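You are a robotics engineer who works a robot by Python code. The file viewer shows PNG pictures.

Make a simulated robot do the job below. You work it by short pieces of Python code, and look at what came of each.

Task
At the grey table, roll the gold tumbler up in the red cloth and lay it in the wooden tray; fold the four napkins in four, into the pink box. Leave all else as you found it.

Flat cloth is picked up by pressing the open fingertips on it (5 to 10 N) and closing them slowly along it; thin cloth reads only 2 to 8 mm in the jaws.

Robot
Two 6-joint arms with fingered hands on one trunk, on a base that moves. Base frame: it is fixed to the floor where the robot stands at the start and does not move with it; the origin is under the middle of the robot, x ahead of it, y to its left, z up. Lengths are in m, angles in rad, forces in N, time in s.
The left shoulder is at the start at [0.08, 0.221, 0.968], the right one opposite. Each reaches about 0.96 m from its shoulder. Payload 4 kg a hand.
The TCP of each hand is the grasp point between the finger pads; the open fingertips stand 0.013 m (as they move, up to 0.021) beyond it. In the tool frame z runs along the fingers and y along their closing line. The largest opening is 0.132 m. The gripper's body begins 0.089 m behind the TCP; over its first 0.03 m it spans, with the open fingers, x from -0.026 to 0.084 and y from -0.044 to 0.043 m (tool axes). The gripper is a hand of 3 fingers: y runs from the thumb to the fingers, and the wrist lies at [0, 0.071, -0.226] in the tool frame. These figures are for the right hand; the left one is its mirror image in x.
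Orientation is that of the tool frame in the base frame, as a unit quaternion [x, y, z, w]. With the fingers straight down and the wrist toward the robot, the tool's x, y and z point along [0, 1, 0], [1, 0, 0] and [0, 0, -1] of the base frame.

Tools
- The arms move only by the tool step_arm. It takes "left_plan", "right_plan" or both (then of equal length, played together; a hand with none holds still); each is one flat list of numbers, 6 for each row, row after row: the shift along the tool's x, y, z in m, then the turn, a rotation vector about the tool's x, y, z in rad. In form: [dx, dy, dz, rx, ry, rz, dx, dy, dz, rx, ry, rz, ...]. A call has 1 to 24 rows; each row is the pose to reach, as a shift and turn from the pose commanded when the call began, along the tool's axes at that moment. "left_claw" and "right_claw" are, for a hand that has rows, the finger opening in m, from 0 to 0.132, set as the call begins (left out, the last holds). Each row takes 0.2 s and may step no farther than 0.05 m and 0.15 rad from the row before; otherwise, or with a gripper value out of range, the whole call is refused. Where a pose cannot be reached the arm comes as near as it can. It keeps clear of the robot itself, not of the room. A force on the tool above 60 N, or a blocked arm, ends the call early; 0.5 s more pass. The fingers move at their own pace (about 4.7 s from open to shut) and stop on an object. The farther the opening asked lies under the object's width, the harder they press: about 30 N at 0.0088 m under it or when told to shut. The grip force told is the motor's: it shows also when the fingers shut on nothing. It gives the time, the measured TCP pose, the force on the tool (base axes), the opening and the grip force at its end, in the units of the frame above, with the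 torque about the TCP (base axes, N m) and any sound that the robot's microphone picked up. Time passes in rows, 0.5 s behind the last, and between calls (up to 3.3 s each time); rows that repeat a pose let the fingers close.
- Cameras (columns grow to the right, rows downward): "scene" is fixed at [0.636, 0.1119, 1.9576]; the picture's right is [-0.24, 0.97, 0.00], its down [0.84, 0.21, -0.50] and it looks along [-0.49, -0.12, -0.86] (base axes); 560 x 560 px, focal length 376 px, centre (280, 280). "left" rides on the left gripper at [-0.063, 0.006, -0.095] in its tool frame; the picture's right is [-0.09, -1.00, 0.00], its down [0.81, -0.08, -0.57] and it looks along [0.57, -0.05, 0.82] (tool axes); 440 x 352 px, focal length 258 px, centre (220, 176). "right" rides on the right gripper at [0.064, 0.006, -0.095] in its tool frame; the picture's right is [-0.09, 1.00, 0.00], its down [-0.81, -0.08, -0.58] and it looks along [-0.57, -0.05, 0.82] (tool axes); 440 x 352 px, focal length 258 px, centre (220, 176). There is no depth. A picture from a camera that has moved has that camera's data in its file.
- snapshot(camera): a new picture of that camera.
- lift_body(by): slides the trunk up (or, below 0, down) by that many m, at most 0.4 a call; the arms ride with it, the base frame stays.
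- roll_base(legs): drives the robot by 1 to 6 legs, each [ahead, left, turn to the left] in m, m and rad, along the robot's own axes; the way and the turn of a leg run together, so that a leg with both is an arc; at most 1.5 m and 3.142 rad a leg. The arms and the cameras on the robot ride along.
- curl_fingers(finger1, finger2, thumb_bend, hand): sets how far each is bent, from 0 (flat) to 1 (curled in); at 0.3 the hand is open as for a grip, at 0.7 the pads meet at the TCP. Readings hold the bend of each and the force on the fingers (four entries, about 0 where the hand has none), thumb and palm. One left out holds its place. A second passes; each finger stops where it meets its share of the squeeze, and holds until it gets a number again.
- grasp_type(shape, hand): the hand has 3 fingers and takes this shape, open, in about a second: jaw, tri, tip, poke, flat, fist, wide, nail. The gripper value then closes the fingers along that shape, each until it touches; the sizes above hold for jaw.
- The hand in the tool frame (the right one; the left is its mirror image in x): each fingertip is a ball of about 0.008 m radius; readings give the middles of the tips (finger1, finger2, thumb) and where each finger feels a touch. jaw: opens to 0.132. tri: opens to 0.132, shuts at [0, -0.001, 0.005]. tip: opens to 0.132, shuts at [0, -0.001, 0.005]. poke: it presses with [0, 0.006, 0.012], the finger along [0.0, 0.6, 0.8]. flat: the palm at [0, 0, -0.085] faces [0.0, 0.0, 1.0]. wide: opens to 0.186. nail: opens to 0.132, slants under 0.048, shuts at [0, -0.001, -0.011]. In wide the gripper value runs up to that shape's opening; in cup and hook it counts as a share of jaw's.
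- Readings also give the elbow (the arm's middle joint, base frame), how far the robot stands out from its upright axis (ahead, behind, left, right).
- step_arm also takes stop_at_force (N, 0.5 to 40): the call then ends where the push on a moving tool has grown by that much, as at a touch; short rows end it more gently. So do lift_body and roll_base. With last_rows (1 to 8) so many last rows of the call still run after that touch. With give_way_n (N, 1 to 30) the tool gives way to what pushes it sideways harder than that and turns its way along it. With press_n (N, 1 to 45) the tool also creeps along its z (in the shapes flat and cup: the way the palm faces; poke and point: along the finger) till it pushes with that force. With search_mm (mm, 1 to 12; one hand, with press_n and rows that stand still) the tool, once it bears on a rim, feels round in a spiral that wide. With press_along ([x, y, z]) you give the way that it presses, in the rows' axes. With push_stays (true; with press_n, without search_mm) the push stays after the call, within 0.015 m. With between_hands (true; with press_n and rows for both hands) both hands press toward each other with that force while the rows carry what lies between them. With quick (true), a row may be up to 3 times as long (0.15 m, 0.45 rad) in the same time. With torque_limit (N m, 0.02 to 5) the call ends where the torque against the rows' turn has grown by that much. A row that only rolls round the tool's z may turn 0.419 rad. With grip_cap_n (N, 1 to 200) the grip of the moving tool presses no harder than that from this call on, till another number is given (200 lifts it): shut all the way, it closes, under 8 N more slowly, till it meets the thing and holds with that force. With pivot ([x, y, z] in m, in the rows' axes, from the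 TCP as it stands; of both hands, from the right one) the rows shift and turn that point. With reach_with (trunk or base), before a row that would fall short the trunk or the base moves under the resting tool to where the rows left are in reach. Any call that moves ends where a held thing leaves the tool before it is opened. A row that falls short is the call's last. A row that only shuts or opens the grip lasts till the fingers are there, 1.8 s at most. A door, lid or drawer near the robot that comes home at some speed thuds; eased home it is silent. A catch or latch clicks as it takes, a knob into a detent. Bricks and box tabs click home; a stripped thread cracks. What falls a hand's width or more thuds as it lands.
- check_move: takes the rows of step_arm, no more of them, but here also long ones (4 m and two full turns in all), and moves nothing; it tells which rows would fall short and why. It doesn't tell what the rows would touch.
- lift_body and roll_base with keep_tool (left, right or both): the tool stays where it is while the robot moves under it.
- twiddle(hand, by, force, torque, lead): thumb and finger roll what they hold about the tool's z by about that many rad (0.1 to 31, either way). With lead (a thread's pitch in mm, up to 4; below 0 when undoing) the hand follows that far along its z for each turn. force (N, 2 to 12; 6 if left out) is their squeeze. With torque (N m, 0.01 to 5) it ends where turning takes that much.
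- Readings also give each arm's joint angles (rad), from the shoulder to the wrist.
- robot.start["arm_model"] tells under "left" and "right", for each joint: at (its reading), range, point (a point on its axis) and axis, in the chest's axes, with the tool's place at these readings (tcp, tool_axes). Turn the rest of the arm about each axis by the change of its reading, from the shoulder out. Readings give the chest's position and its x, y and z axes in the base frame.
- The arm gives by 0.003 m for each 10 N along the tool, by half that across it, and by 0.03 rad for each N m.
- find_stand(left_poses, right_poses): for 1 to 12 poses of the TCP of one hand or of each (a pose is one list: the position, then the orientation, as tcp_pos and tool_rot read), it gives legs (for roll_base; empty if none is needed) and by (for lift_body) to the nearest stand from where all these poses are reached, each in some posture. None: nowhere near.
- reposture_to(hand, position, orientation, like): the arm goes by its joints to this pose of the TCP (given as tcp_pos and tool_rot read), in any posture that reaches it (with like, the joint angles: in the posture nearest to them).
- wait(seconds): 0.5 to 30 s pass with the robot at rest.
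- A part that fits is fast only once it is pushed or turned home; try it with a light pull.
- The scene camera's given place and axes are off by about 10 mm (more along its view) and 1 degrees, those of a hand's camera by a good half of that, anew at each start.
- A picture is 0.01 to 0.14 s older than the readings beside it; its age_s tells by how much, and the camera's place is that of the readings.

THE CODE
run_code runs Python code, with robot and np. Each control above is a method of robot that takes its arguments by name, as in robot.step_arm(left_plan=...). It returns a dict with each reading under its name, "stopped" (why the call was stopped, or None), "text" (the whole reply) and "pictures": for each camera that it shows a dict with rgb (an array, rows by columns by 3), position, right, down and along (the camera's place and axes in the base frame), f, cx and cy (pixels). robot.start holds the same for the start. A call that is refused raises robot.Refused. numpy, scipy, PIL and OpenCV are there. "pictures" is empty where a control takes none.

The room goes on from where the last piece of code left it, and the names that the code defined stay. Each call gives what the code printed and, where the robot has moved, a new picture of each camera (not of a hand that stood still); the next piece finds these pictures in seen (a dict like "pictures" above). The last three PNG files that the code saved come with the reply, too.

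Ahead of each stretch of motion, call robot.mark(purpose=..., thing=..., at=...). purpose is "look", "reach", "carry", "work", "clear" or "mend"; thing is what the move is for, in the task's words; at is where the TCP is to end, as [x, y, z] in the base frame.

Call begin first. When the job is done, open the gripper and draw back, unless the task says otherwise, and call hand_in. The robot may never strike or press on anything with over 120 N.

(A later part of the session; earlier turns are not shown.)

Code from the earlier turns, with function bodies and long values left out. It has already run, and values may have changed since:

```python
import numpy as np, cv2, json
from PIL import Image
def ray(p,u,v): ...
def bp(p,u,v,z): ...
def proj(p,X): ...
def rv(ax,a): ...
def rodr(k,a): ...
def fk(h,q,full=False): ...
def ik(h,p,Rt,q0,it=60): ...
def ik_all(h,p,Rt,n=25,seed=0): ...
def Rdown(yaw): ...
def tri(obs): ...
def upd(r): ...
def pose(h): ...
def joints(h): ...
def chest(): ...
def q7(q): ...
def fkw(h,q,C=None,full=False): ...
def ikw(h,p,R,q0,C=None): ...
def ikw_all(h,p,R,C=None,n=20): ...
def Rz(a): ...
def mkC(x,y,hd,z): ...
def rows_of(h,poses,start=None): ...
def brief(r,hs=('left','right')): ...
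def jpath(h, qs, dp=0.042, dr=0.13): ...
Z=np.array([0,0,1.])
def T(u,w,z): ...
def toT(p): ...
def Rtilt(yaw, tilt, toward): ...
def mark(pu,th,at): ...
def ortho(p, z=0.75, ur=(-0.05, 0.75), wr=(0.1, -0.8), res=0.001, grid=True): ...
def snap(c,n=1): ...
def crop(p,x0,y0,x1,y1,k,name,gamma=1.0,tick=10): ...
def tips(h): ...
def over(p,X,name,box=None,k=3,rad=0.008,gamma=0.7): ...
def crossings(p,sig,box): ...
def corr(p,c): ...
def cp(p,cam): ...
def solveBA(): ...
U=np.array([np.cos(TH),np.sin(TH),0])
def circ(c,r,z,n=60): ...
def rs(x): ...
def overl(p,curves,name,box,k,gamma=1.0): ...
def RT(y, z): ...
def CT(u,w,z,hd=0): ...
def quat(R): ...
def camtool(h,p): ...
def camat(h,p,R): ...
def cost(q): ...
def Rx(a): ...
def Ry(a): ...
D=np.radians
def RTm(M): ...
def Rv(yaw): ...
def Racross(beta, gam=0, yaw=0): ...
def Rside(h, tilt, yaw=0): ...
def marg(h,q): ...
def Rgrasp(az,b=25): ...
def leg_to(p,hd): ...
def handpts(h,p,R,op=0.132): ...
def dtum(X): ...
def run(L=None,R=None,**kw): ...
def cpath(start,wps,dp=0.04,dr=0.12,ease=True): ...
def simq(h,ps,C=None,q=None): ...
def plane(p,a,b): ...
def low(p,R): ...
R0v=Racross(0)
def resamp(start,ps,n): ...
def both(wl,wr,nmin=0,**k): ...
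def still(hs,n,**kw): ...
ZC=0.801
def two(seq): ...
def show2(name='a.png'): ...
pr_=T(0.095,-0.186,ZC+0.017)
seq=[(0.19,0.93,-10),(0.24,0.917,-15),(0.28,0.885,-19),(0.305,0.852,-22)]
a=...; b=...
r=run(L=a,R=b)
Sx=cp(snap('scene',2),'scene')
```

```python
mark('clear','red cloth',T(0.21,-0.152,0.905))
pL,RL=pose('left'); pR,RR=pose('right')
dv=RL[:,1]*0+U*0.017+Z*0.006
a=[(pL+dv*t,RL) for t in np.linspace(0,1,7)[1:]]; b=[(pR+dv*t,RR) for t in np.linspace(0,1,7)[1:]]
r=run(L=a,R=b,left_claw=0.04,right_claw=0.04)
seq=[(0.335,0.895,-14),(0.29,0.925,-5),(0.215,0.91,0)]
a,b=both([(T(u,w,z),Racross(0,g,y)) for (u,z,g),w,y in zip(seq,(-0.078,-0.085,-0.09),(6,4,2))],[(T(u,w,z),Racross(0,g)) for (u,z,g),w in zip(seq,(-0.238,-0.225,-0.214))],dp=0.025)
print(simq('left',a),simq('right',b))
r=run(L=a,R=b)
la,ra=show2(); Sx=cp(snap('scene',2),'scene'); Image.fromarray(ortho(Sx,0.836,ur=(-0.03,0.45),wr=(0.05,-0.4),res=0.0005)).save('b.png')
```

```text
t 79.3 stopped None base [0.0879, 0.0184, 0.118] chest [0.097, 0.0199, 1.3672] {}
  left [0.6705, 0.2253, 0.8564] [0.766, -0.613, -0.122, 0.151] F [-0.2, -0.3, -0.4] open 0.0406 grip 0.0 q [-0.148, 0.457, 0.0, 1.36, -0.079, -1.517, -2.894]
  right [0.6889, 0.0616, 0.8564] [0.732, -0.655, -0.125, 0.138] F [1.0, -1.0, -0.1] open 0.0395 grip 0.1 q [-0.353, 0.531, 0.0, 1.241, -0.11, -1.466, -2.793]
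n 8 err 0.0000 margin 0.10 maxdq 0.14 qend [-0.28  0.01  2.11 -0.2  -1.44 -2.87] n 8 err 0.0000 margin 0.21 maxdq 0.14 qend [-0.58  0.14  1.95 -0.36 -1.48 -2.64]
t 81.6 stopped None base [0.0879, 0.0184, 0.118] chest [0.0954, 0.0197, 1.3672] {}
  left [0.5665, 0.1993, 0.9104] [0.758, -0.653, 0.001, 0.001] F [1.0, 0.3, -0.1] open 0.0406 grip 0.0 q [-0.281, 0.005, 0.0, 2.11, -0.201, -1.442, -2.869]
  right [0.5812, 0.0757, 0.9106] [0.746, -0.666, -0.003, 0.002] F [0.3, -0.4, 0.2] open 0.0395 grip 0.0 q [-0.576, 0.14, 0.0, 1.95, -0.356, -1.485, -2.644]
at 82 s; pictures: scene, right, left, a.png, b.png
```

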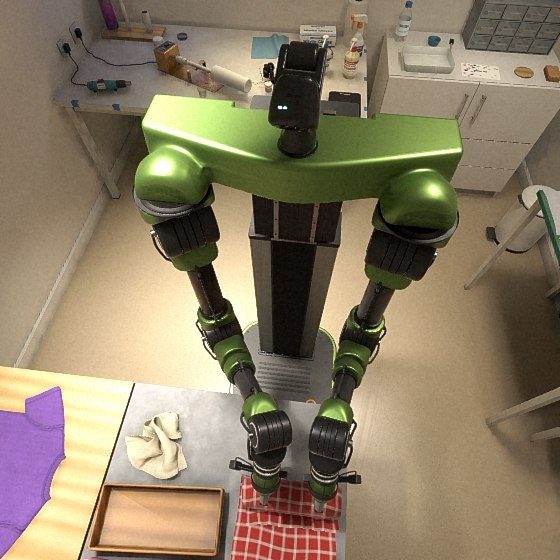

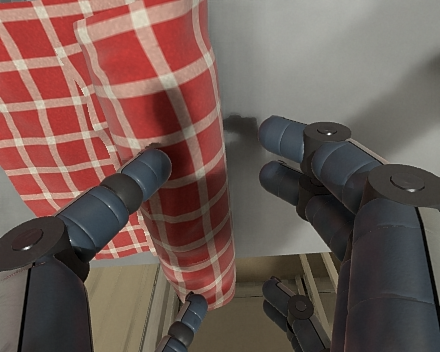

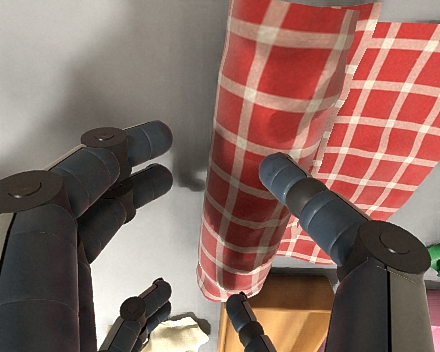

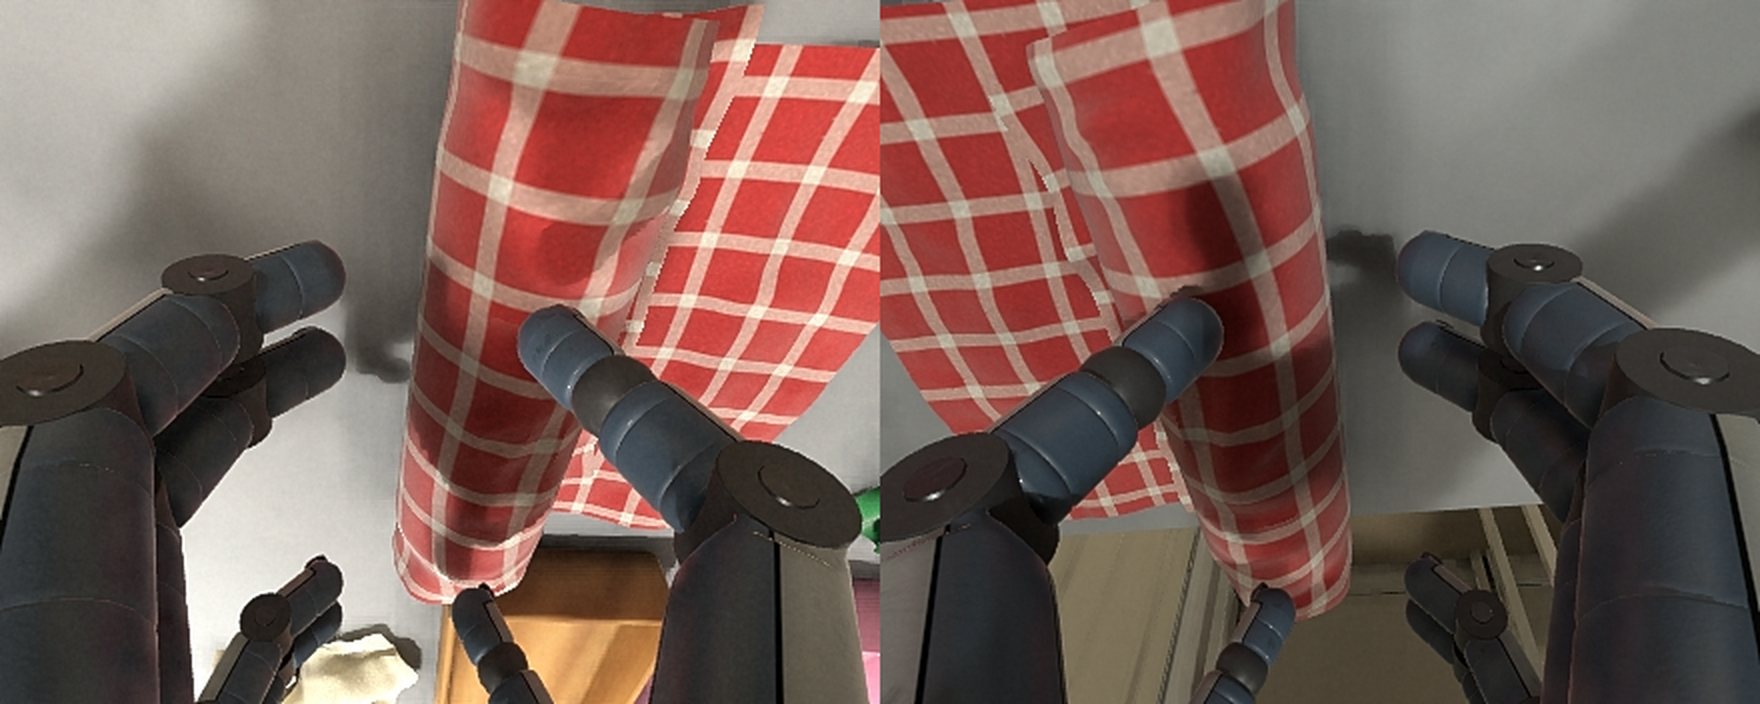

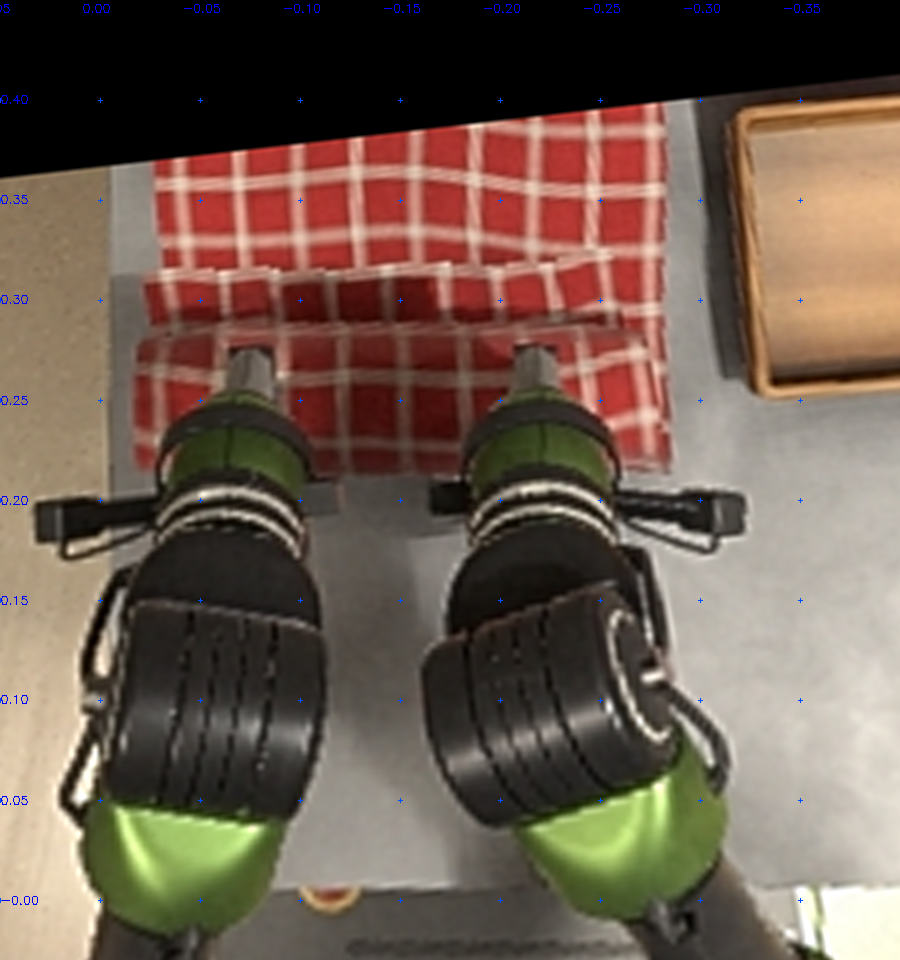

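```python
Rr=0.0455; zc=0.8365; xc0=0.252; ph0=D(-35); sgap=0.057; phh=np.arcsin(sgap/2/Rr)
def rack(xc0,ph0,adv,Rr=Rr,zc=zc):
    # TCP (u,z) after the roll has advanced by adv, first on the thumb, then on the fingers
    ph=ph0+adv/Rr; phh=np.arcsin(sgap/2/Rr)
    if ph<=phh: return xc0+adv+Rr*np.sin(ph)-sgap/2, zc+Rr*np.cos(ph)+0.004
    ph-=2*phh; return xc0+adv+Rr*np.sin(ph)+sgap/2, zc+Rr*np.cos(ph)+0.005
RLr=Racross(0,0,2); wl,wr=-0.092,-0.212
u,z=rack(xc0,ph0,0); print(u,z)
mark('work','gold tumbler in the red cloth',T(rack(xc0,ph0,0.115)[0],-0.152,0.88))
a=[(T(u+0.004,wl,z+0.014),RLr),(T(u,wl,z+0.004),RLr)]+[(T(u,wl,z+0.002),RLr)]
b=[(T(u+0.004,wr,z+0.014),R0v),(T(u,wr,z+0.004),R0v)]+[(T(u,wr,z+0.002),R0v)]
r=run(L=a,R=b)
def stroke(advs,xc0,ph0,adv0,n0=3,**k):
    # rows relative to the present pose; press_n finds the true height
    u0,z0=rack(xc0,ph0,adv0,**k); pL,RL=pose('left'); pR,RR=pose('right'); a=[(pL,RL)]*n0; b=[(pR,RR)]*n0
    for x in advs:
        u,z=rack(xc0,ph0,x,**k); d=U*(u-u0)+Z*(z-z0); a.append((pL+d,RL)); b.append((pR+d,RR))
    return a,b
a,b=stroke(np.linspace(0,0.058,13)[1:],xc0,ph0,0)
r=run(L=a,R=b,press_n=5); print(toT(pose('left')[0]),toT(pose('right')[0]),rack(xc0,ph0,0.058))
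def look3():
    la,ra=show2(); Sx=cp(snap('scene',3),'scene'); Image.fromarray(ortho(Sx,0.836,ur=(0.1,0.45),wr=(0.05,-0.4),res=0.0005)).save('b.png'); return la,ra,Sx
la,ra,Sx=look3()
```

```text
0.1974022721460274 0.8777714180151491
t 82.7 stopped None base [0.0879, 0.0184, 0.118] chest [0.0949, 0.0196, 1.3672] {}
  left [0.5488, 0.1946, 0.8797] [0.758, -0.653, -0.003, -0.001] F [0.6, -0.2, 0.1] open 0.0406 grip 0.1 q [-0.307, -0.066, 0.0, 2.091, -0.225, -1.361, -2.831]
  right [0.5622, 0.0757, 0.8797] [0.746, -0.666, 0.0, -0.001] F [0.1, -0.4, 0.2] open 0.0395 grip 0.1 q [-0.609, 0.07, 0.0, 1.937, -0.382, -1.412, -2.587]
t 86.4 stopped None base [0.0878, 0.0184, 0.118] chest [0.0925, 0.0191, 1.3673] {}
  left [0.6605, 0.2076, 0.8777] [0.758, -0.653, 0.003, -0.006] F [-2.0, -0.2, 11.4] open 0.0395 grip 0.1 q [-0.23, 0.204, 0.0, 1.756, -0.182, -1.272, -2.887]
  right [0.674, 0.0892, 0.8771] [0.745, -0.666, 0.003, -0.006] F [-2.3, -0.6, 10.0] open 0.0403 grip 0.0 q [-0.478, 0.312, 0.0, 1.602, -0.318, -1.274, -2.669]
[ 0.3095 -0.0922  0.8777] [ 0.3093 -0.2114  0.8771] (np.float64(0.309535356239434), np.float64(0.8763366962836703))
at 86 s; pictures: scene, right, left, a.png, b.png
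```

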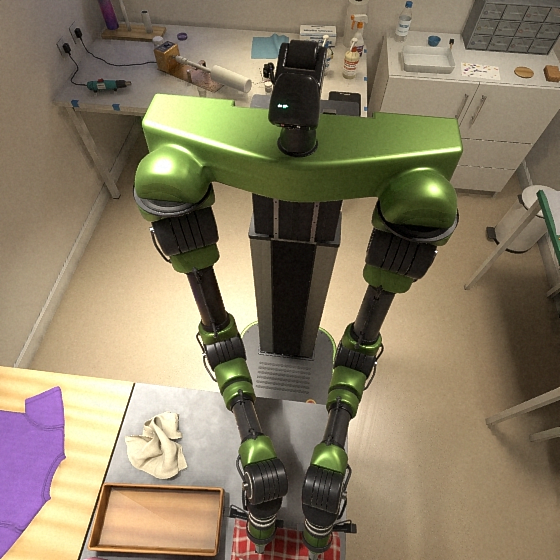

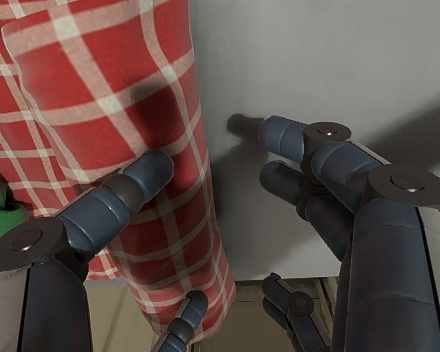

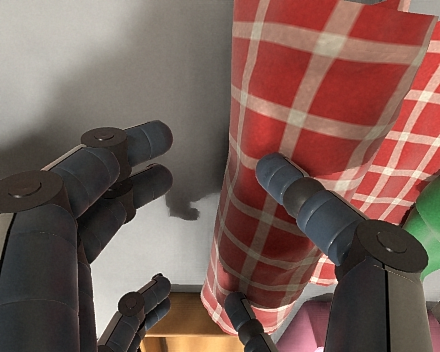

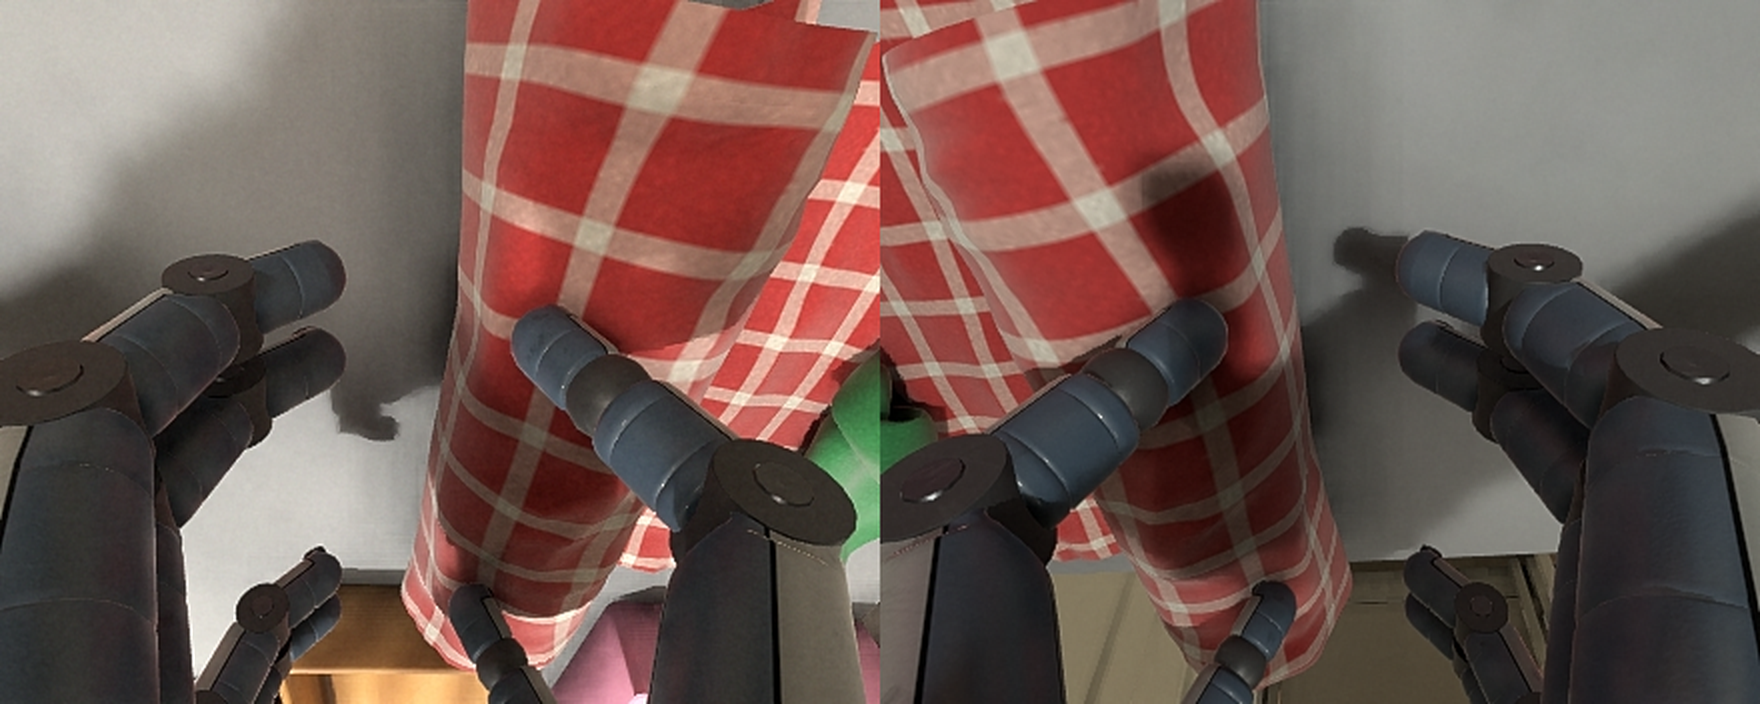

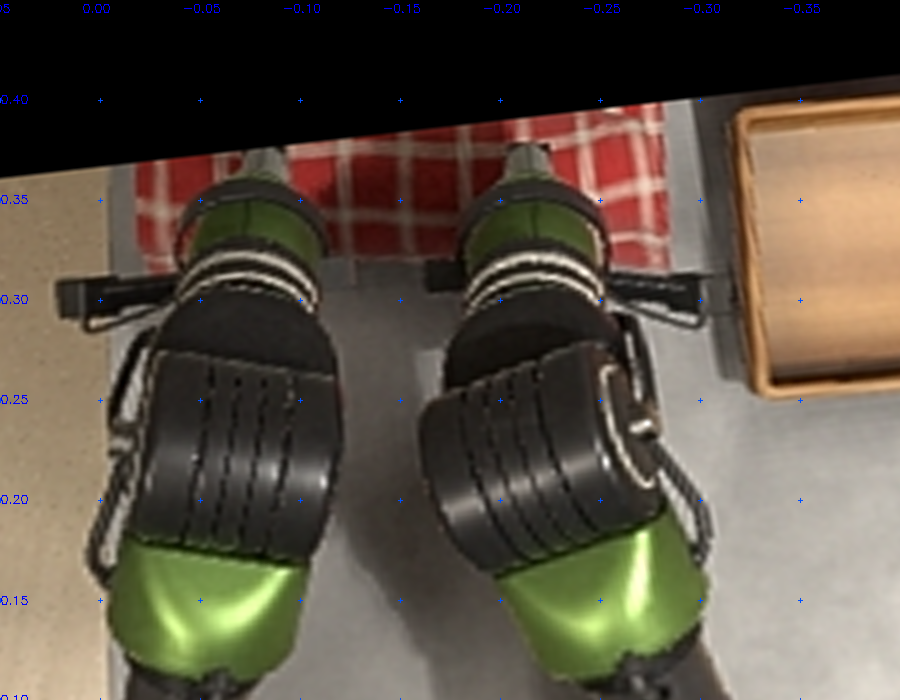

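```python
Image.fromarray(np.hstack([ortho(la,0.801,ur=(0.25,0.65),wr=(0.03,-0.37),res=0.0005),ortho(ra,0.801,ur=(0.25,0.65),wr=(0.03,-0.37),res=0.0005)])).save('a.png')
crop(la,220,0,440,352,3,'b.png'); crop(ra,0,0,240,352,3,'c.png')
```

```text
at 86 s; pictures: a.png, b.png, c.png
```

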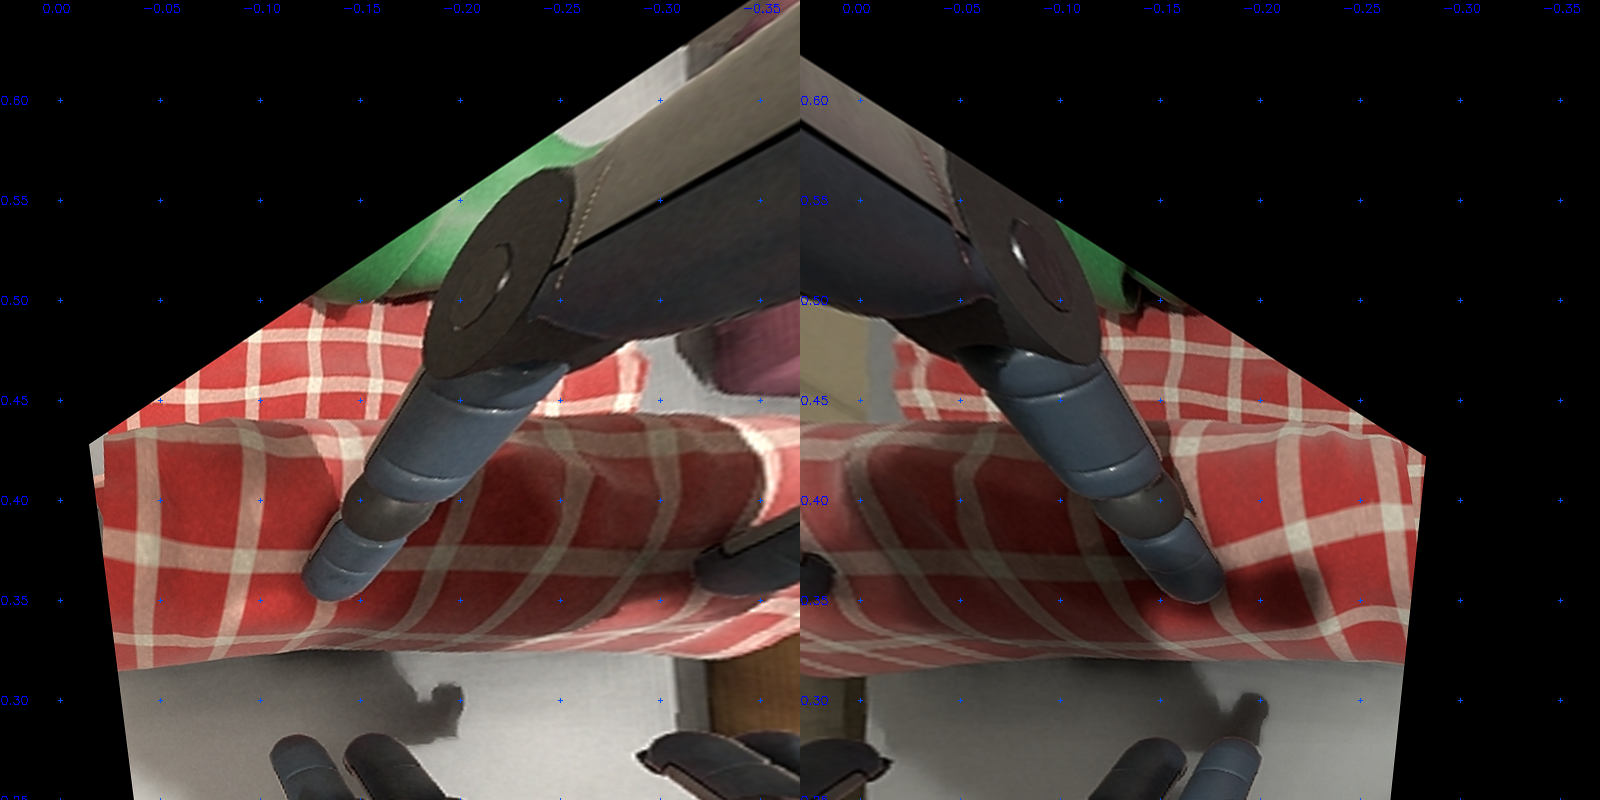

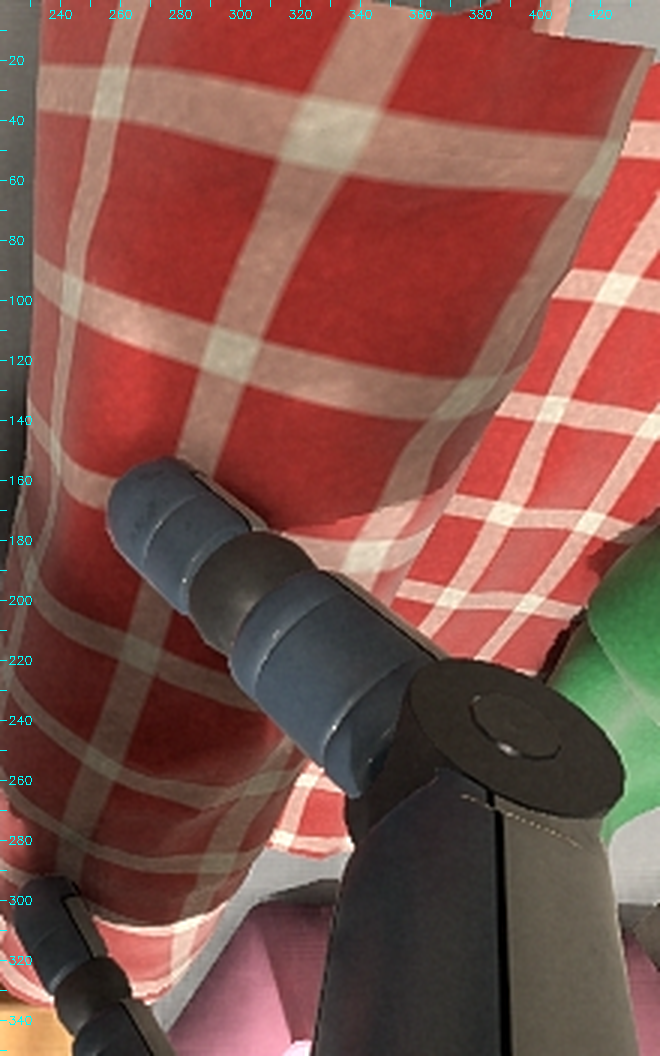

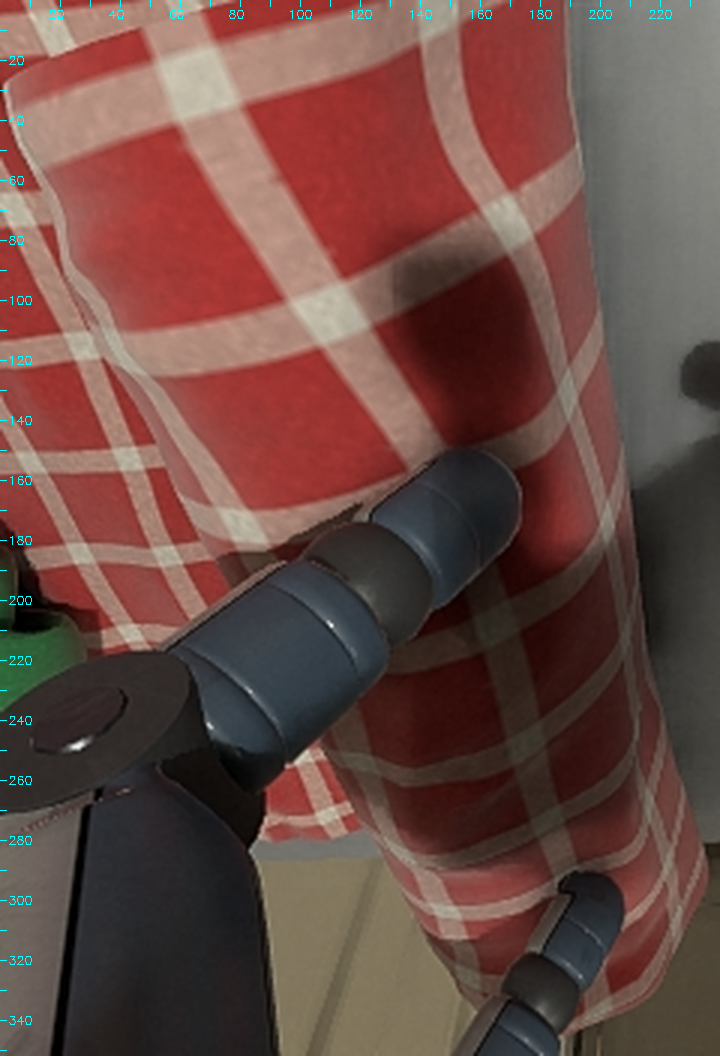

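```python
WH={'left':-0.097,'right':-0.207}
def gp(h,uc,g,d=0,dz=0,zc=0.8365):
    R=Racross(0,g); return (T(uc,WH[h],zc+dz)-R[:,2]*(0.004+d),R)
for h in WH:
    print(h,[ (g,uc,ikw(h,*gp(h,uc,g),joints(h))[0].round(2).tolist()) for g,uc in((30,0.36),(0,0.32),(-30,0.28),(30,0.28),(-30,0.32))])
a,b=both(*[[(pose(h)[0]+Z*0.022-U*0.002,Racross(0,4)),gp(h,0.36,29,0.06),gp(h,0.36,29,0.04)] for h in('left','right')],nmin=11,dp=0.02)
print(simq('left',a),simq('right',b))
mark('mend','gold tumbler in the red cloth',T(0.36,-0.152,0.84))
r=run(L=a,R=b,left_claw=0.104,right_claw=0.104)
la,ra,Sx=look3()
def cyl(uc,r=0.0375,zc=0.8365,ws=(-0.063,-0.097,-0.152,-0.207,-0.241)):
    t=np.linspace(0,2*np.pi,50); return [np.array([T(uc+r*np.sin(x),w,zc+r*np.cos(x)) for x in t]) for w in ws]
overl(la,cyl(0.36),'l.png',(0,0,440,352),2); overl(ra,cyl(0.36),'r.png',(0,0,440,352),2)
Image.fromarray(np.hstack([np.array(Image.open('l.png')),np.array(Image.open('r.png'))])).save('a.png')
import os; os.remove('l.png'); os.remove('r.png')
```

```text
left [(30, 0.36, [-0.26, 0.04, 1.66, -0.49, -0.54, -2.62]), (0, 0.32, [-0.23, 0.22, 1.62, -0.16, -1.16, -2.9]), (-30, 0.28, [-0.19, 0.45, 1.29, -0.03, -1.58, -2.95]), (30, 0.28, [-0.33, -0.17, 1.87, -0.58, -0.58, -2.52]), (-30, 0.32, [-0.18, 0.58, 1.09, -0.03, -1.5, -2.96])]
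right [(30, 0.36, [-0.54, 0.17, 1.49, -0.86, -0.69, -2.21]), (0, 0.32, [-0.47, 0.34, 1.45, -0.32, -1.17, -2.64]), (-30, 0.28, [-0.41, 0.57, 1.1, -0.07, -1.51, -2.74]), (30, 0.28, [-0.65, -0.01, 1.71, -0.91, -0.8, -2.15]), (-30, 0.32, [-0.38, 0.71, 0.85, -0.06, -1.41, -2.76])]
n 11 err 0.0000 margin 0.09 maxdq 0.09 qend [-0.27  0.    1.81 -0.42 -0.67 -2.7 ] n 11 err 0.0000 margin 0.33 maxdq 0.07 qend [-0.56  0.14  1.65 -0.76 -0.8  -2.34]
t 89.1 stopped None base [0.0879, 0.0184, 0.118] chest [0.0954, 0.0196, 1.3672] {}
  left [0.6897, 0.2059, 0.8696] [0.726, -0.643, 0.162, -0.182] F [0.9, 0.6, -0.1] open 0.1033 grip 0.1 q [-0.279, -0.003, 0.0, 1.812, -0.429, -0.677, -2.691]
  right [0.7023, 0.0968, 0.8697] [0.726, -0.643, 0.162, -0.182] F [-1.1, 0.9, -0.6] open 0.1047 grip 0.0 q [-0.56, 0.131, 0.0, 1.653, -0.745, -0.805, -2.349]
at 89 s; pictures: scene, right, left, b.png, a.png
```

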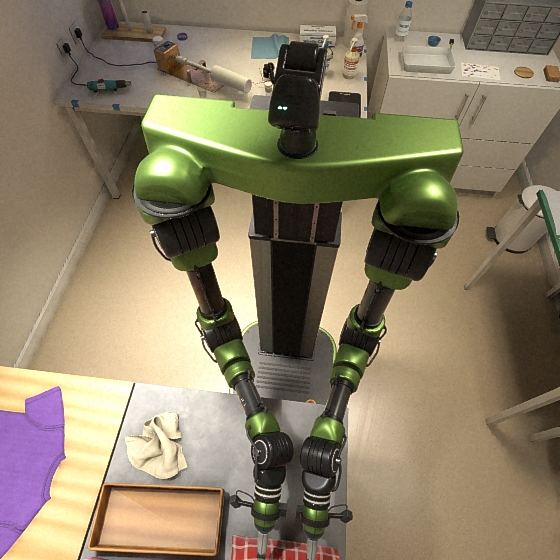

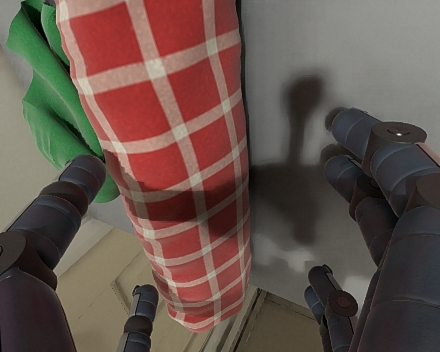

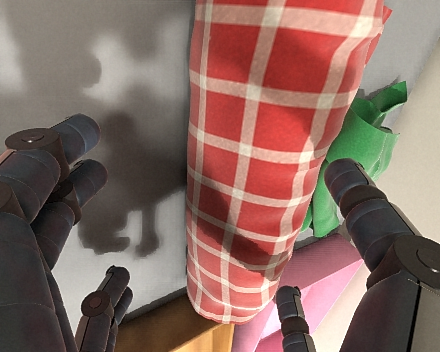

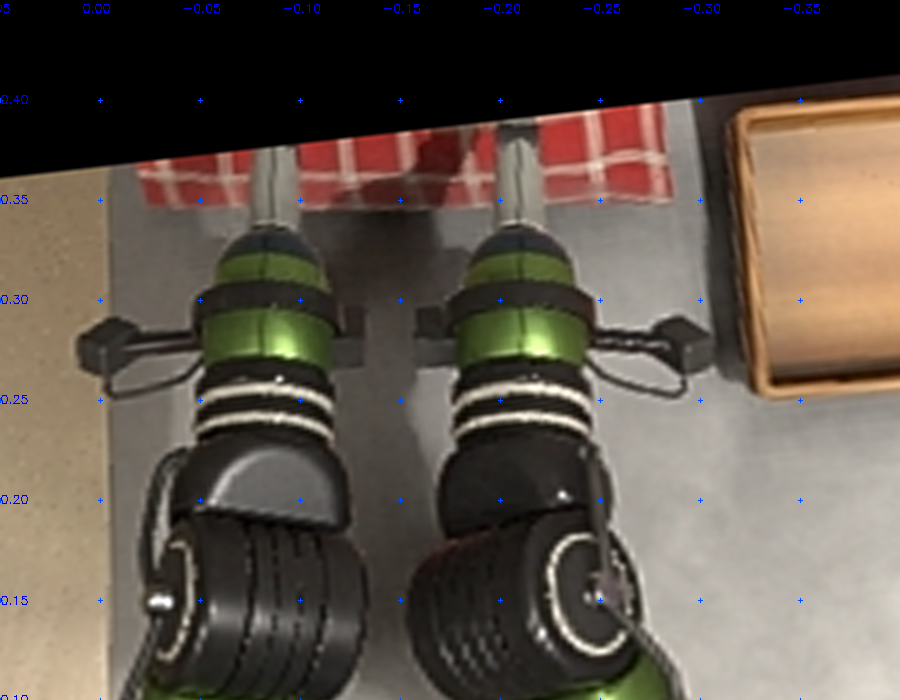

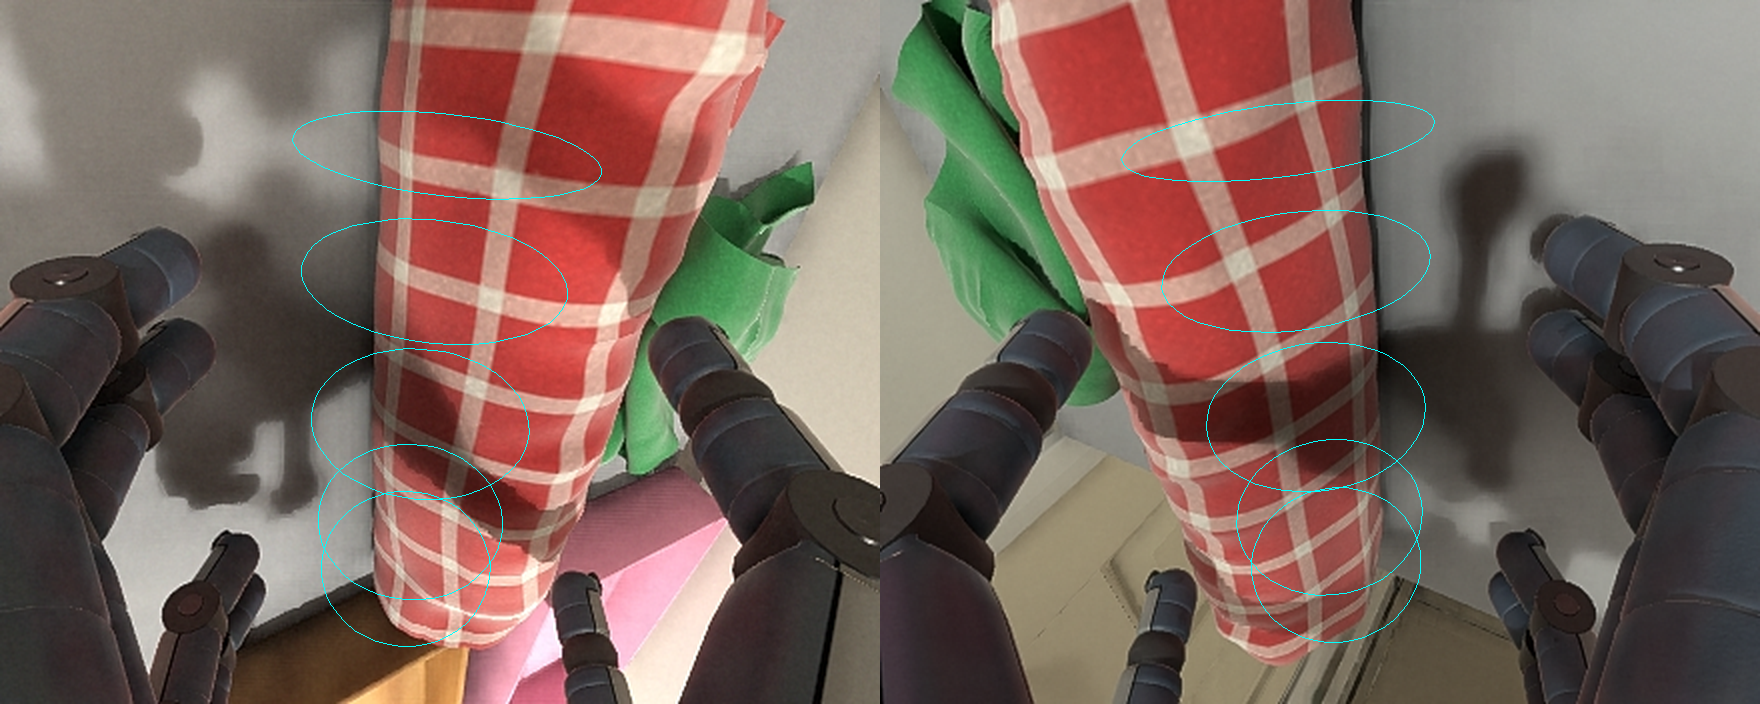

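```python
def ov2(la,ra,curves,name='a.png',gamma=1.0):
    out=[]
    for p in(la,ra):
        im=np.array(Image.fromarray((255*(p['rgb']/255.)**gamma).astype(np.uint8)).resize((880,704),Image.LANCZOS))
        for X in curves: cv2.polylines(im,[(proj(p,X)*2).astype(np.int32)],False,(0,255,255),1)
        out.append(im)
    Image.fromarray(np.hstack(out)).save(name)
ov2(la,ra,cyl(0.384))
```

```text
at 89 s; pictures: a.png
```

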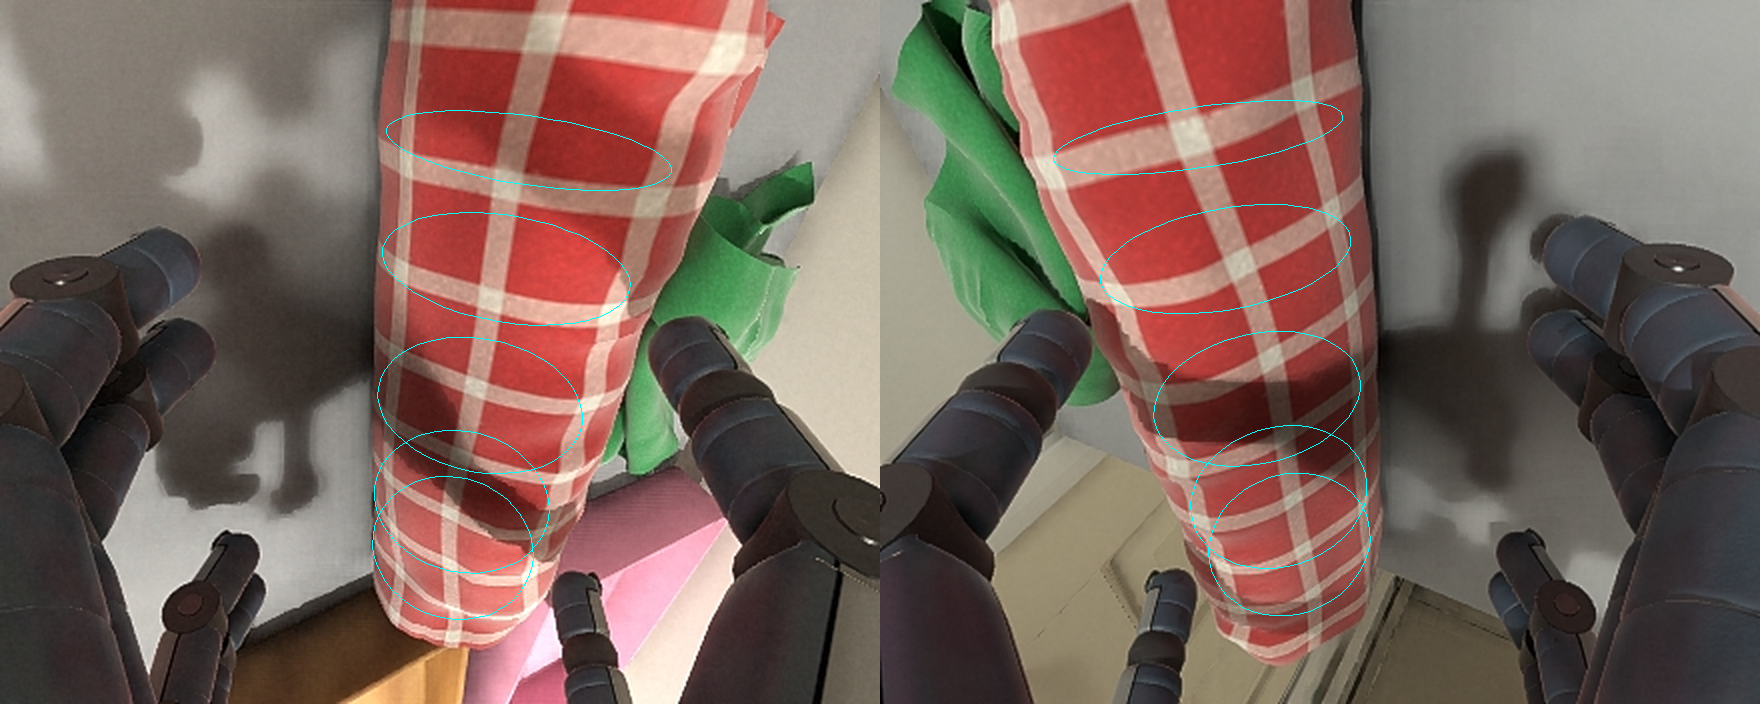

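```python
uc=0.383
a,b=both(*[[gp(h,uc,28,0.03),gp(h,uc,28,0.0)] for h in('left','right')],dp=0.014)
print(simq('left',a),simq('right',b))
mark('reach','gold tumbler in the red cloth',T(uc,-0.152,0.84))
r=run(L=a,R=b)
r=still(['left','right'],2,left_claw=0.055,right_claw=0.055,grip_cap_n=14)
for h in WH: print(toT(tips(h)),r.get(h+'_touch'),r[h+'_finger forces'])
la,ra,Sx=look3()
```

```text
n 5 err 0.0000 margin 0.28 maxdq 0.05 qend [-0.25  0.11  1.6  -0.43 -0.57 -2.68] n 5 err 0.0000 margin 0.65 maxdq 0.05 qend [-0.51  0.24  1.43 -0.79 -0.69 -2.27]
t 90.6 stopped None base [0.0879, 0.0184, 0.118] chest [0.0949, 0.0196, 1.3674] {}
  left [0.7321, 0.2117, 0.8415] [0.723, -0.647, 0.162, -0.181] F [1.6, 1.1, 2.7] open 0.103 grip 0.0 q [-0.244, 0.101, 0.0, 1.609, -0.422, -0.572, -2.69]
  right [0.7442, 0.1017, 0.8415] [0.724, -0.646, 0.162, -0.181] F [-0.8, 0.5, 2.9] open 0.1044 grip 0.1 q [-0.513, 0.23, 0.0, 1.443, -0.791, -0.7, -2.278]
t 91.9 stopped None base [0.0879, 0.0184, 0.118] chest [0.0958, 0.0197, 1.3672] {}
  left [0.7325, 0.2116, 0.8403] [0.723, -0.647, 0.161, -0.18] F [1.3, 1.3, 0.6] open 0.0694 grip 13.7 q [-0.244, 0.099, 0.0, 1.609, -0.424, -0.571, -2.69]
  right [0.7451, 0.1015, 0.8398] [0.723, -0.646, 0.163, -0.181] F [0.1, 0.2, -0.3] open 0.0703 grip 14.7 q [-0.513, 0.229, 0.0, 1.438, -0.799, -0.693, -2.267]
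[[ 0.3468 -0.0841  0.8157]
 [ 0.3463 -0.1082  0.8167]
 [ 0.4235 -0.0973  0.8581]] [None, [0.0118, 0.0351, 0.006], [-0.0002, -0.0369, 0.0055]] [0.1, 0.8, 0.0, 0.0, 1.5, 0.0]
[[ 0.3456 -0.2192  0.8152]
 [ 0.3461 -0.1954  0.8147]
 [ 0.4216 -0.2076  0.8572]] [[0.0122, 0.0361, 0.0045], None, [0.0, -0.0364, 0.0063]] [0.3, 0.3, 0.1, 0.0, 0.4, 0.1]
at 92 s; pictures: scene, right, left, a.png, b.png
```

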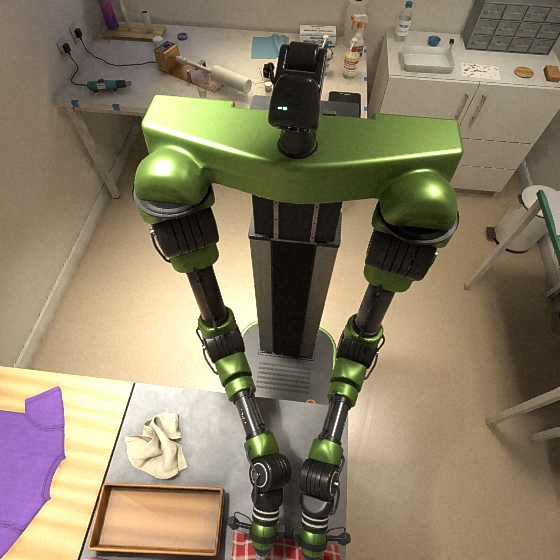

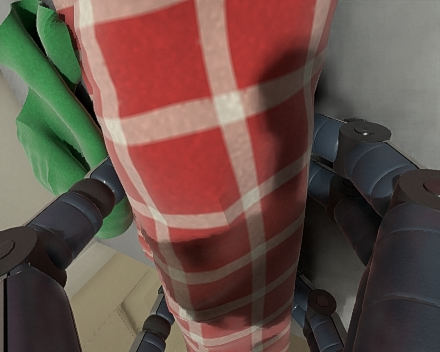

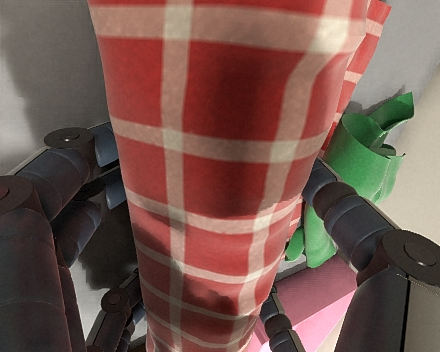

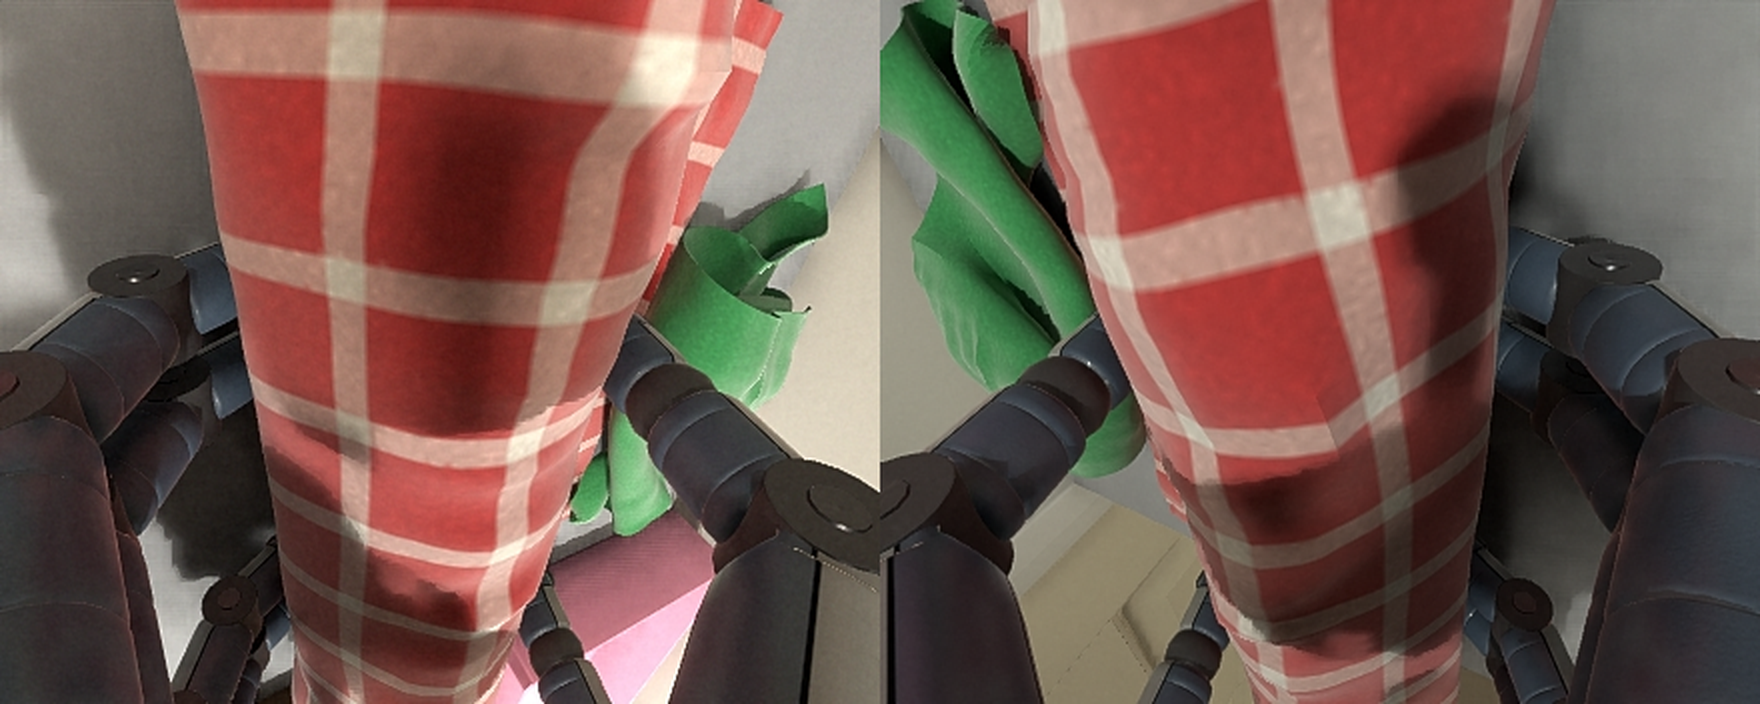

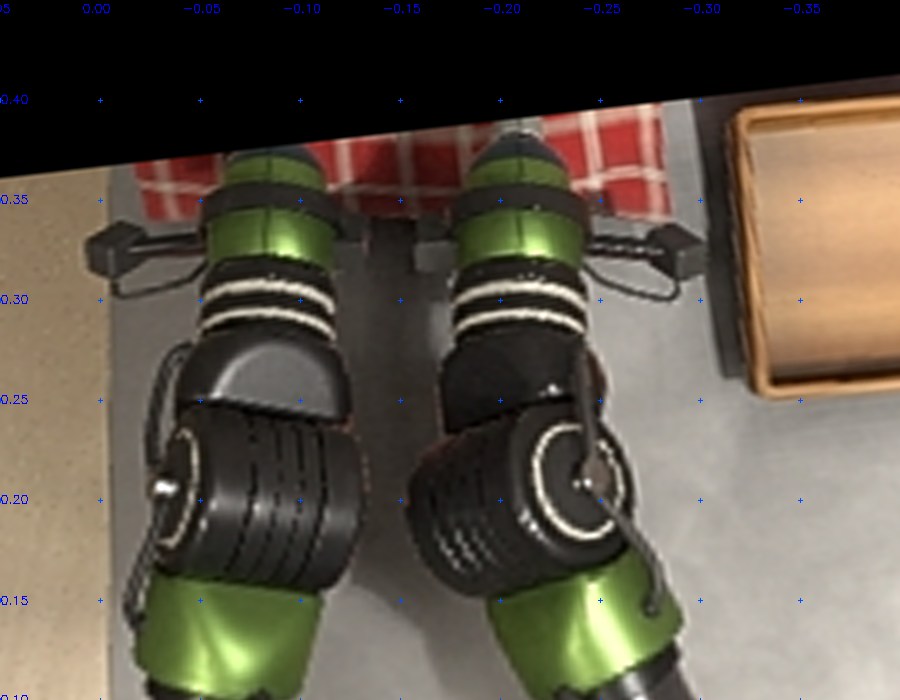

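```python
def turn(hs,u0,u1,g0,g1,n=10,**kw):
    t=np.linspace(0,1,n+1)[1:]; t=0.5*t+0.5*(3*t**2-2*t**3)
    pl={h:[gp(h,u0+(u1-u0)*x,g0+(g1-g0)*x) for x in t] for h in hs}
    return run(L=pl.get('left'),R=pl.get('right'),**kw)
mark('work','gold tumbler in the red cloth',T(0.285,-0.152,0.84))
r=turn(WH,0.384,0.285,28,-30,n=11)
for h in WH: print(toT(tips(h)),r.get(h+'_touch'),r[h+'_finger forces'])
la,ra,Sx=look3()
```

```text
t 94.7 stopped None base [0.0879, 0.0184, 0.118] chest [0.0967, 0.0198, 1.3672] {}
  left [0.6397, 0.2005, 0.8416] [0.72, -0.644, -0.171, 0.193] F [2.9, 1.5, 2.5] open 0.0686 grip 13.9 q [-0.19, 0.454, 0.0, 1.307, -0.031, -1.585, -2.955]
  right [0.6515, 0.091, 0.841] [0.722, -0.643, -0.171, 0.192] F [0.9, -3.0, 1.8] open 0.0694 grip 14.1 q [-0.407, 0.569, 0.0, 1.117, -0.07, -1.52, -2.738]
[[ 0.2488 -0.0845  0.8579]
 [ 0.2493 -0.1086  0.8588]
 [ 0.3236 -0.0969  0.8165]] [[-0.0117, 0.0349, 0.0064], [0.0118, 0.0354, 0.0051], [-0.0001, -0.0376, 0.0034]] [0.3, 1.2, 0.0, 0.0, 2.9, 0.0]
[[ 0.2475 -0.2191  0.8572]
 [ 0.2472 -0.1953  0.8577]
 [ 0.3232 -0.2068  0.8169]] [None, None, [0.0004, -0.0364, 0.0038]] [0.2, 0.2, 0.1, 0.1, 3.8, 0.1]
at 95 s; pictures: scene, right, left, a.png, b.png
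```

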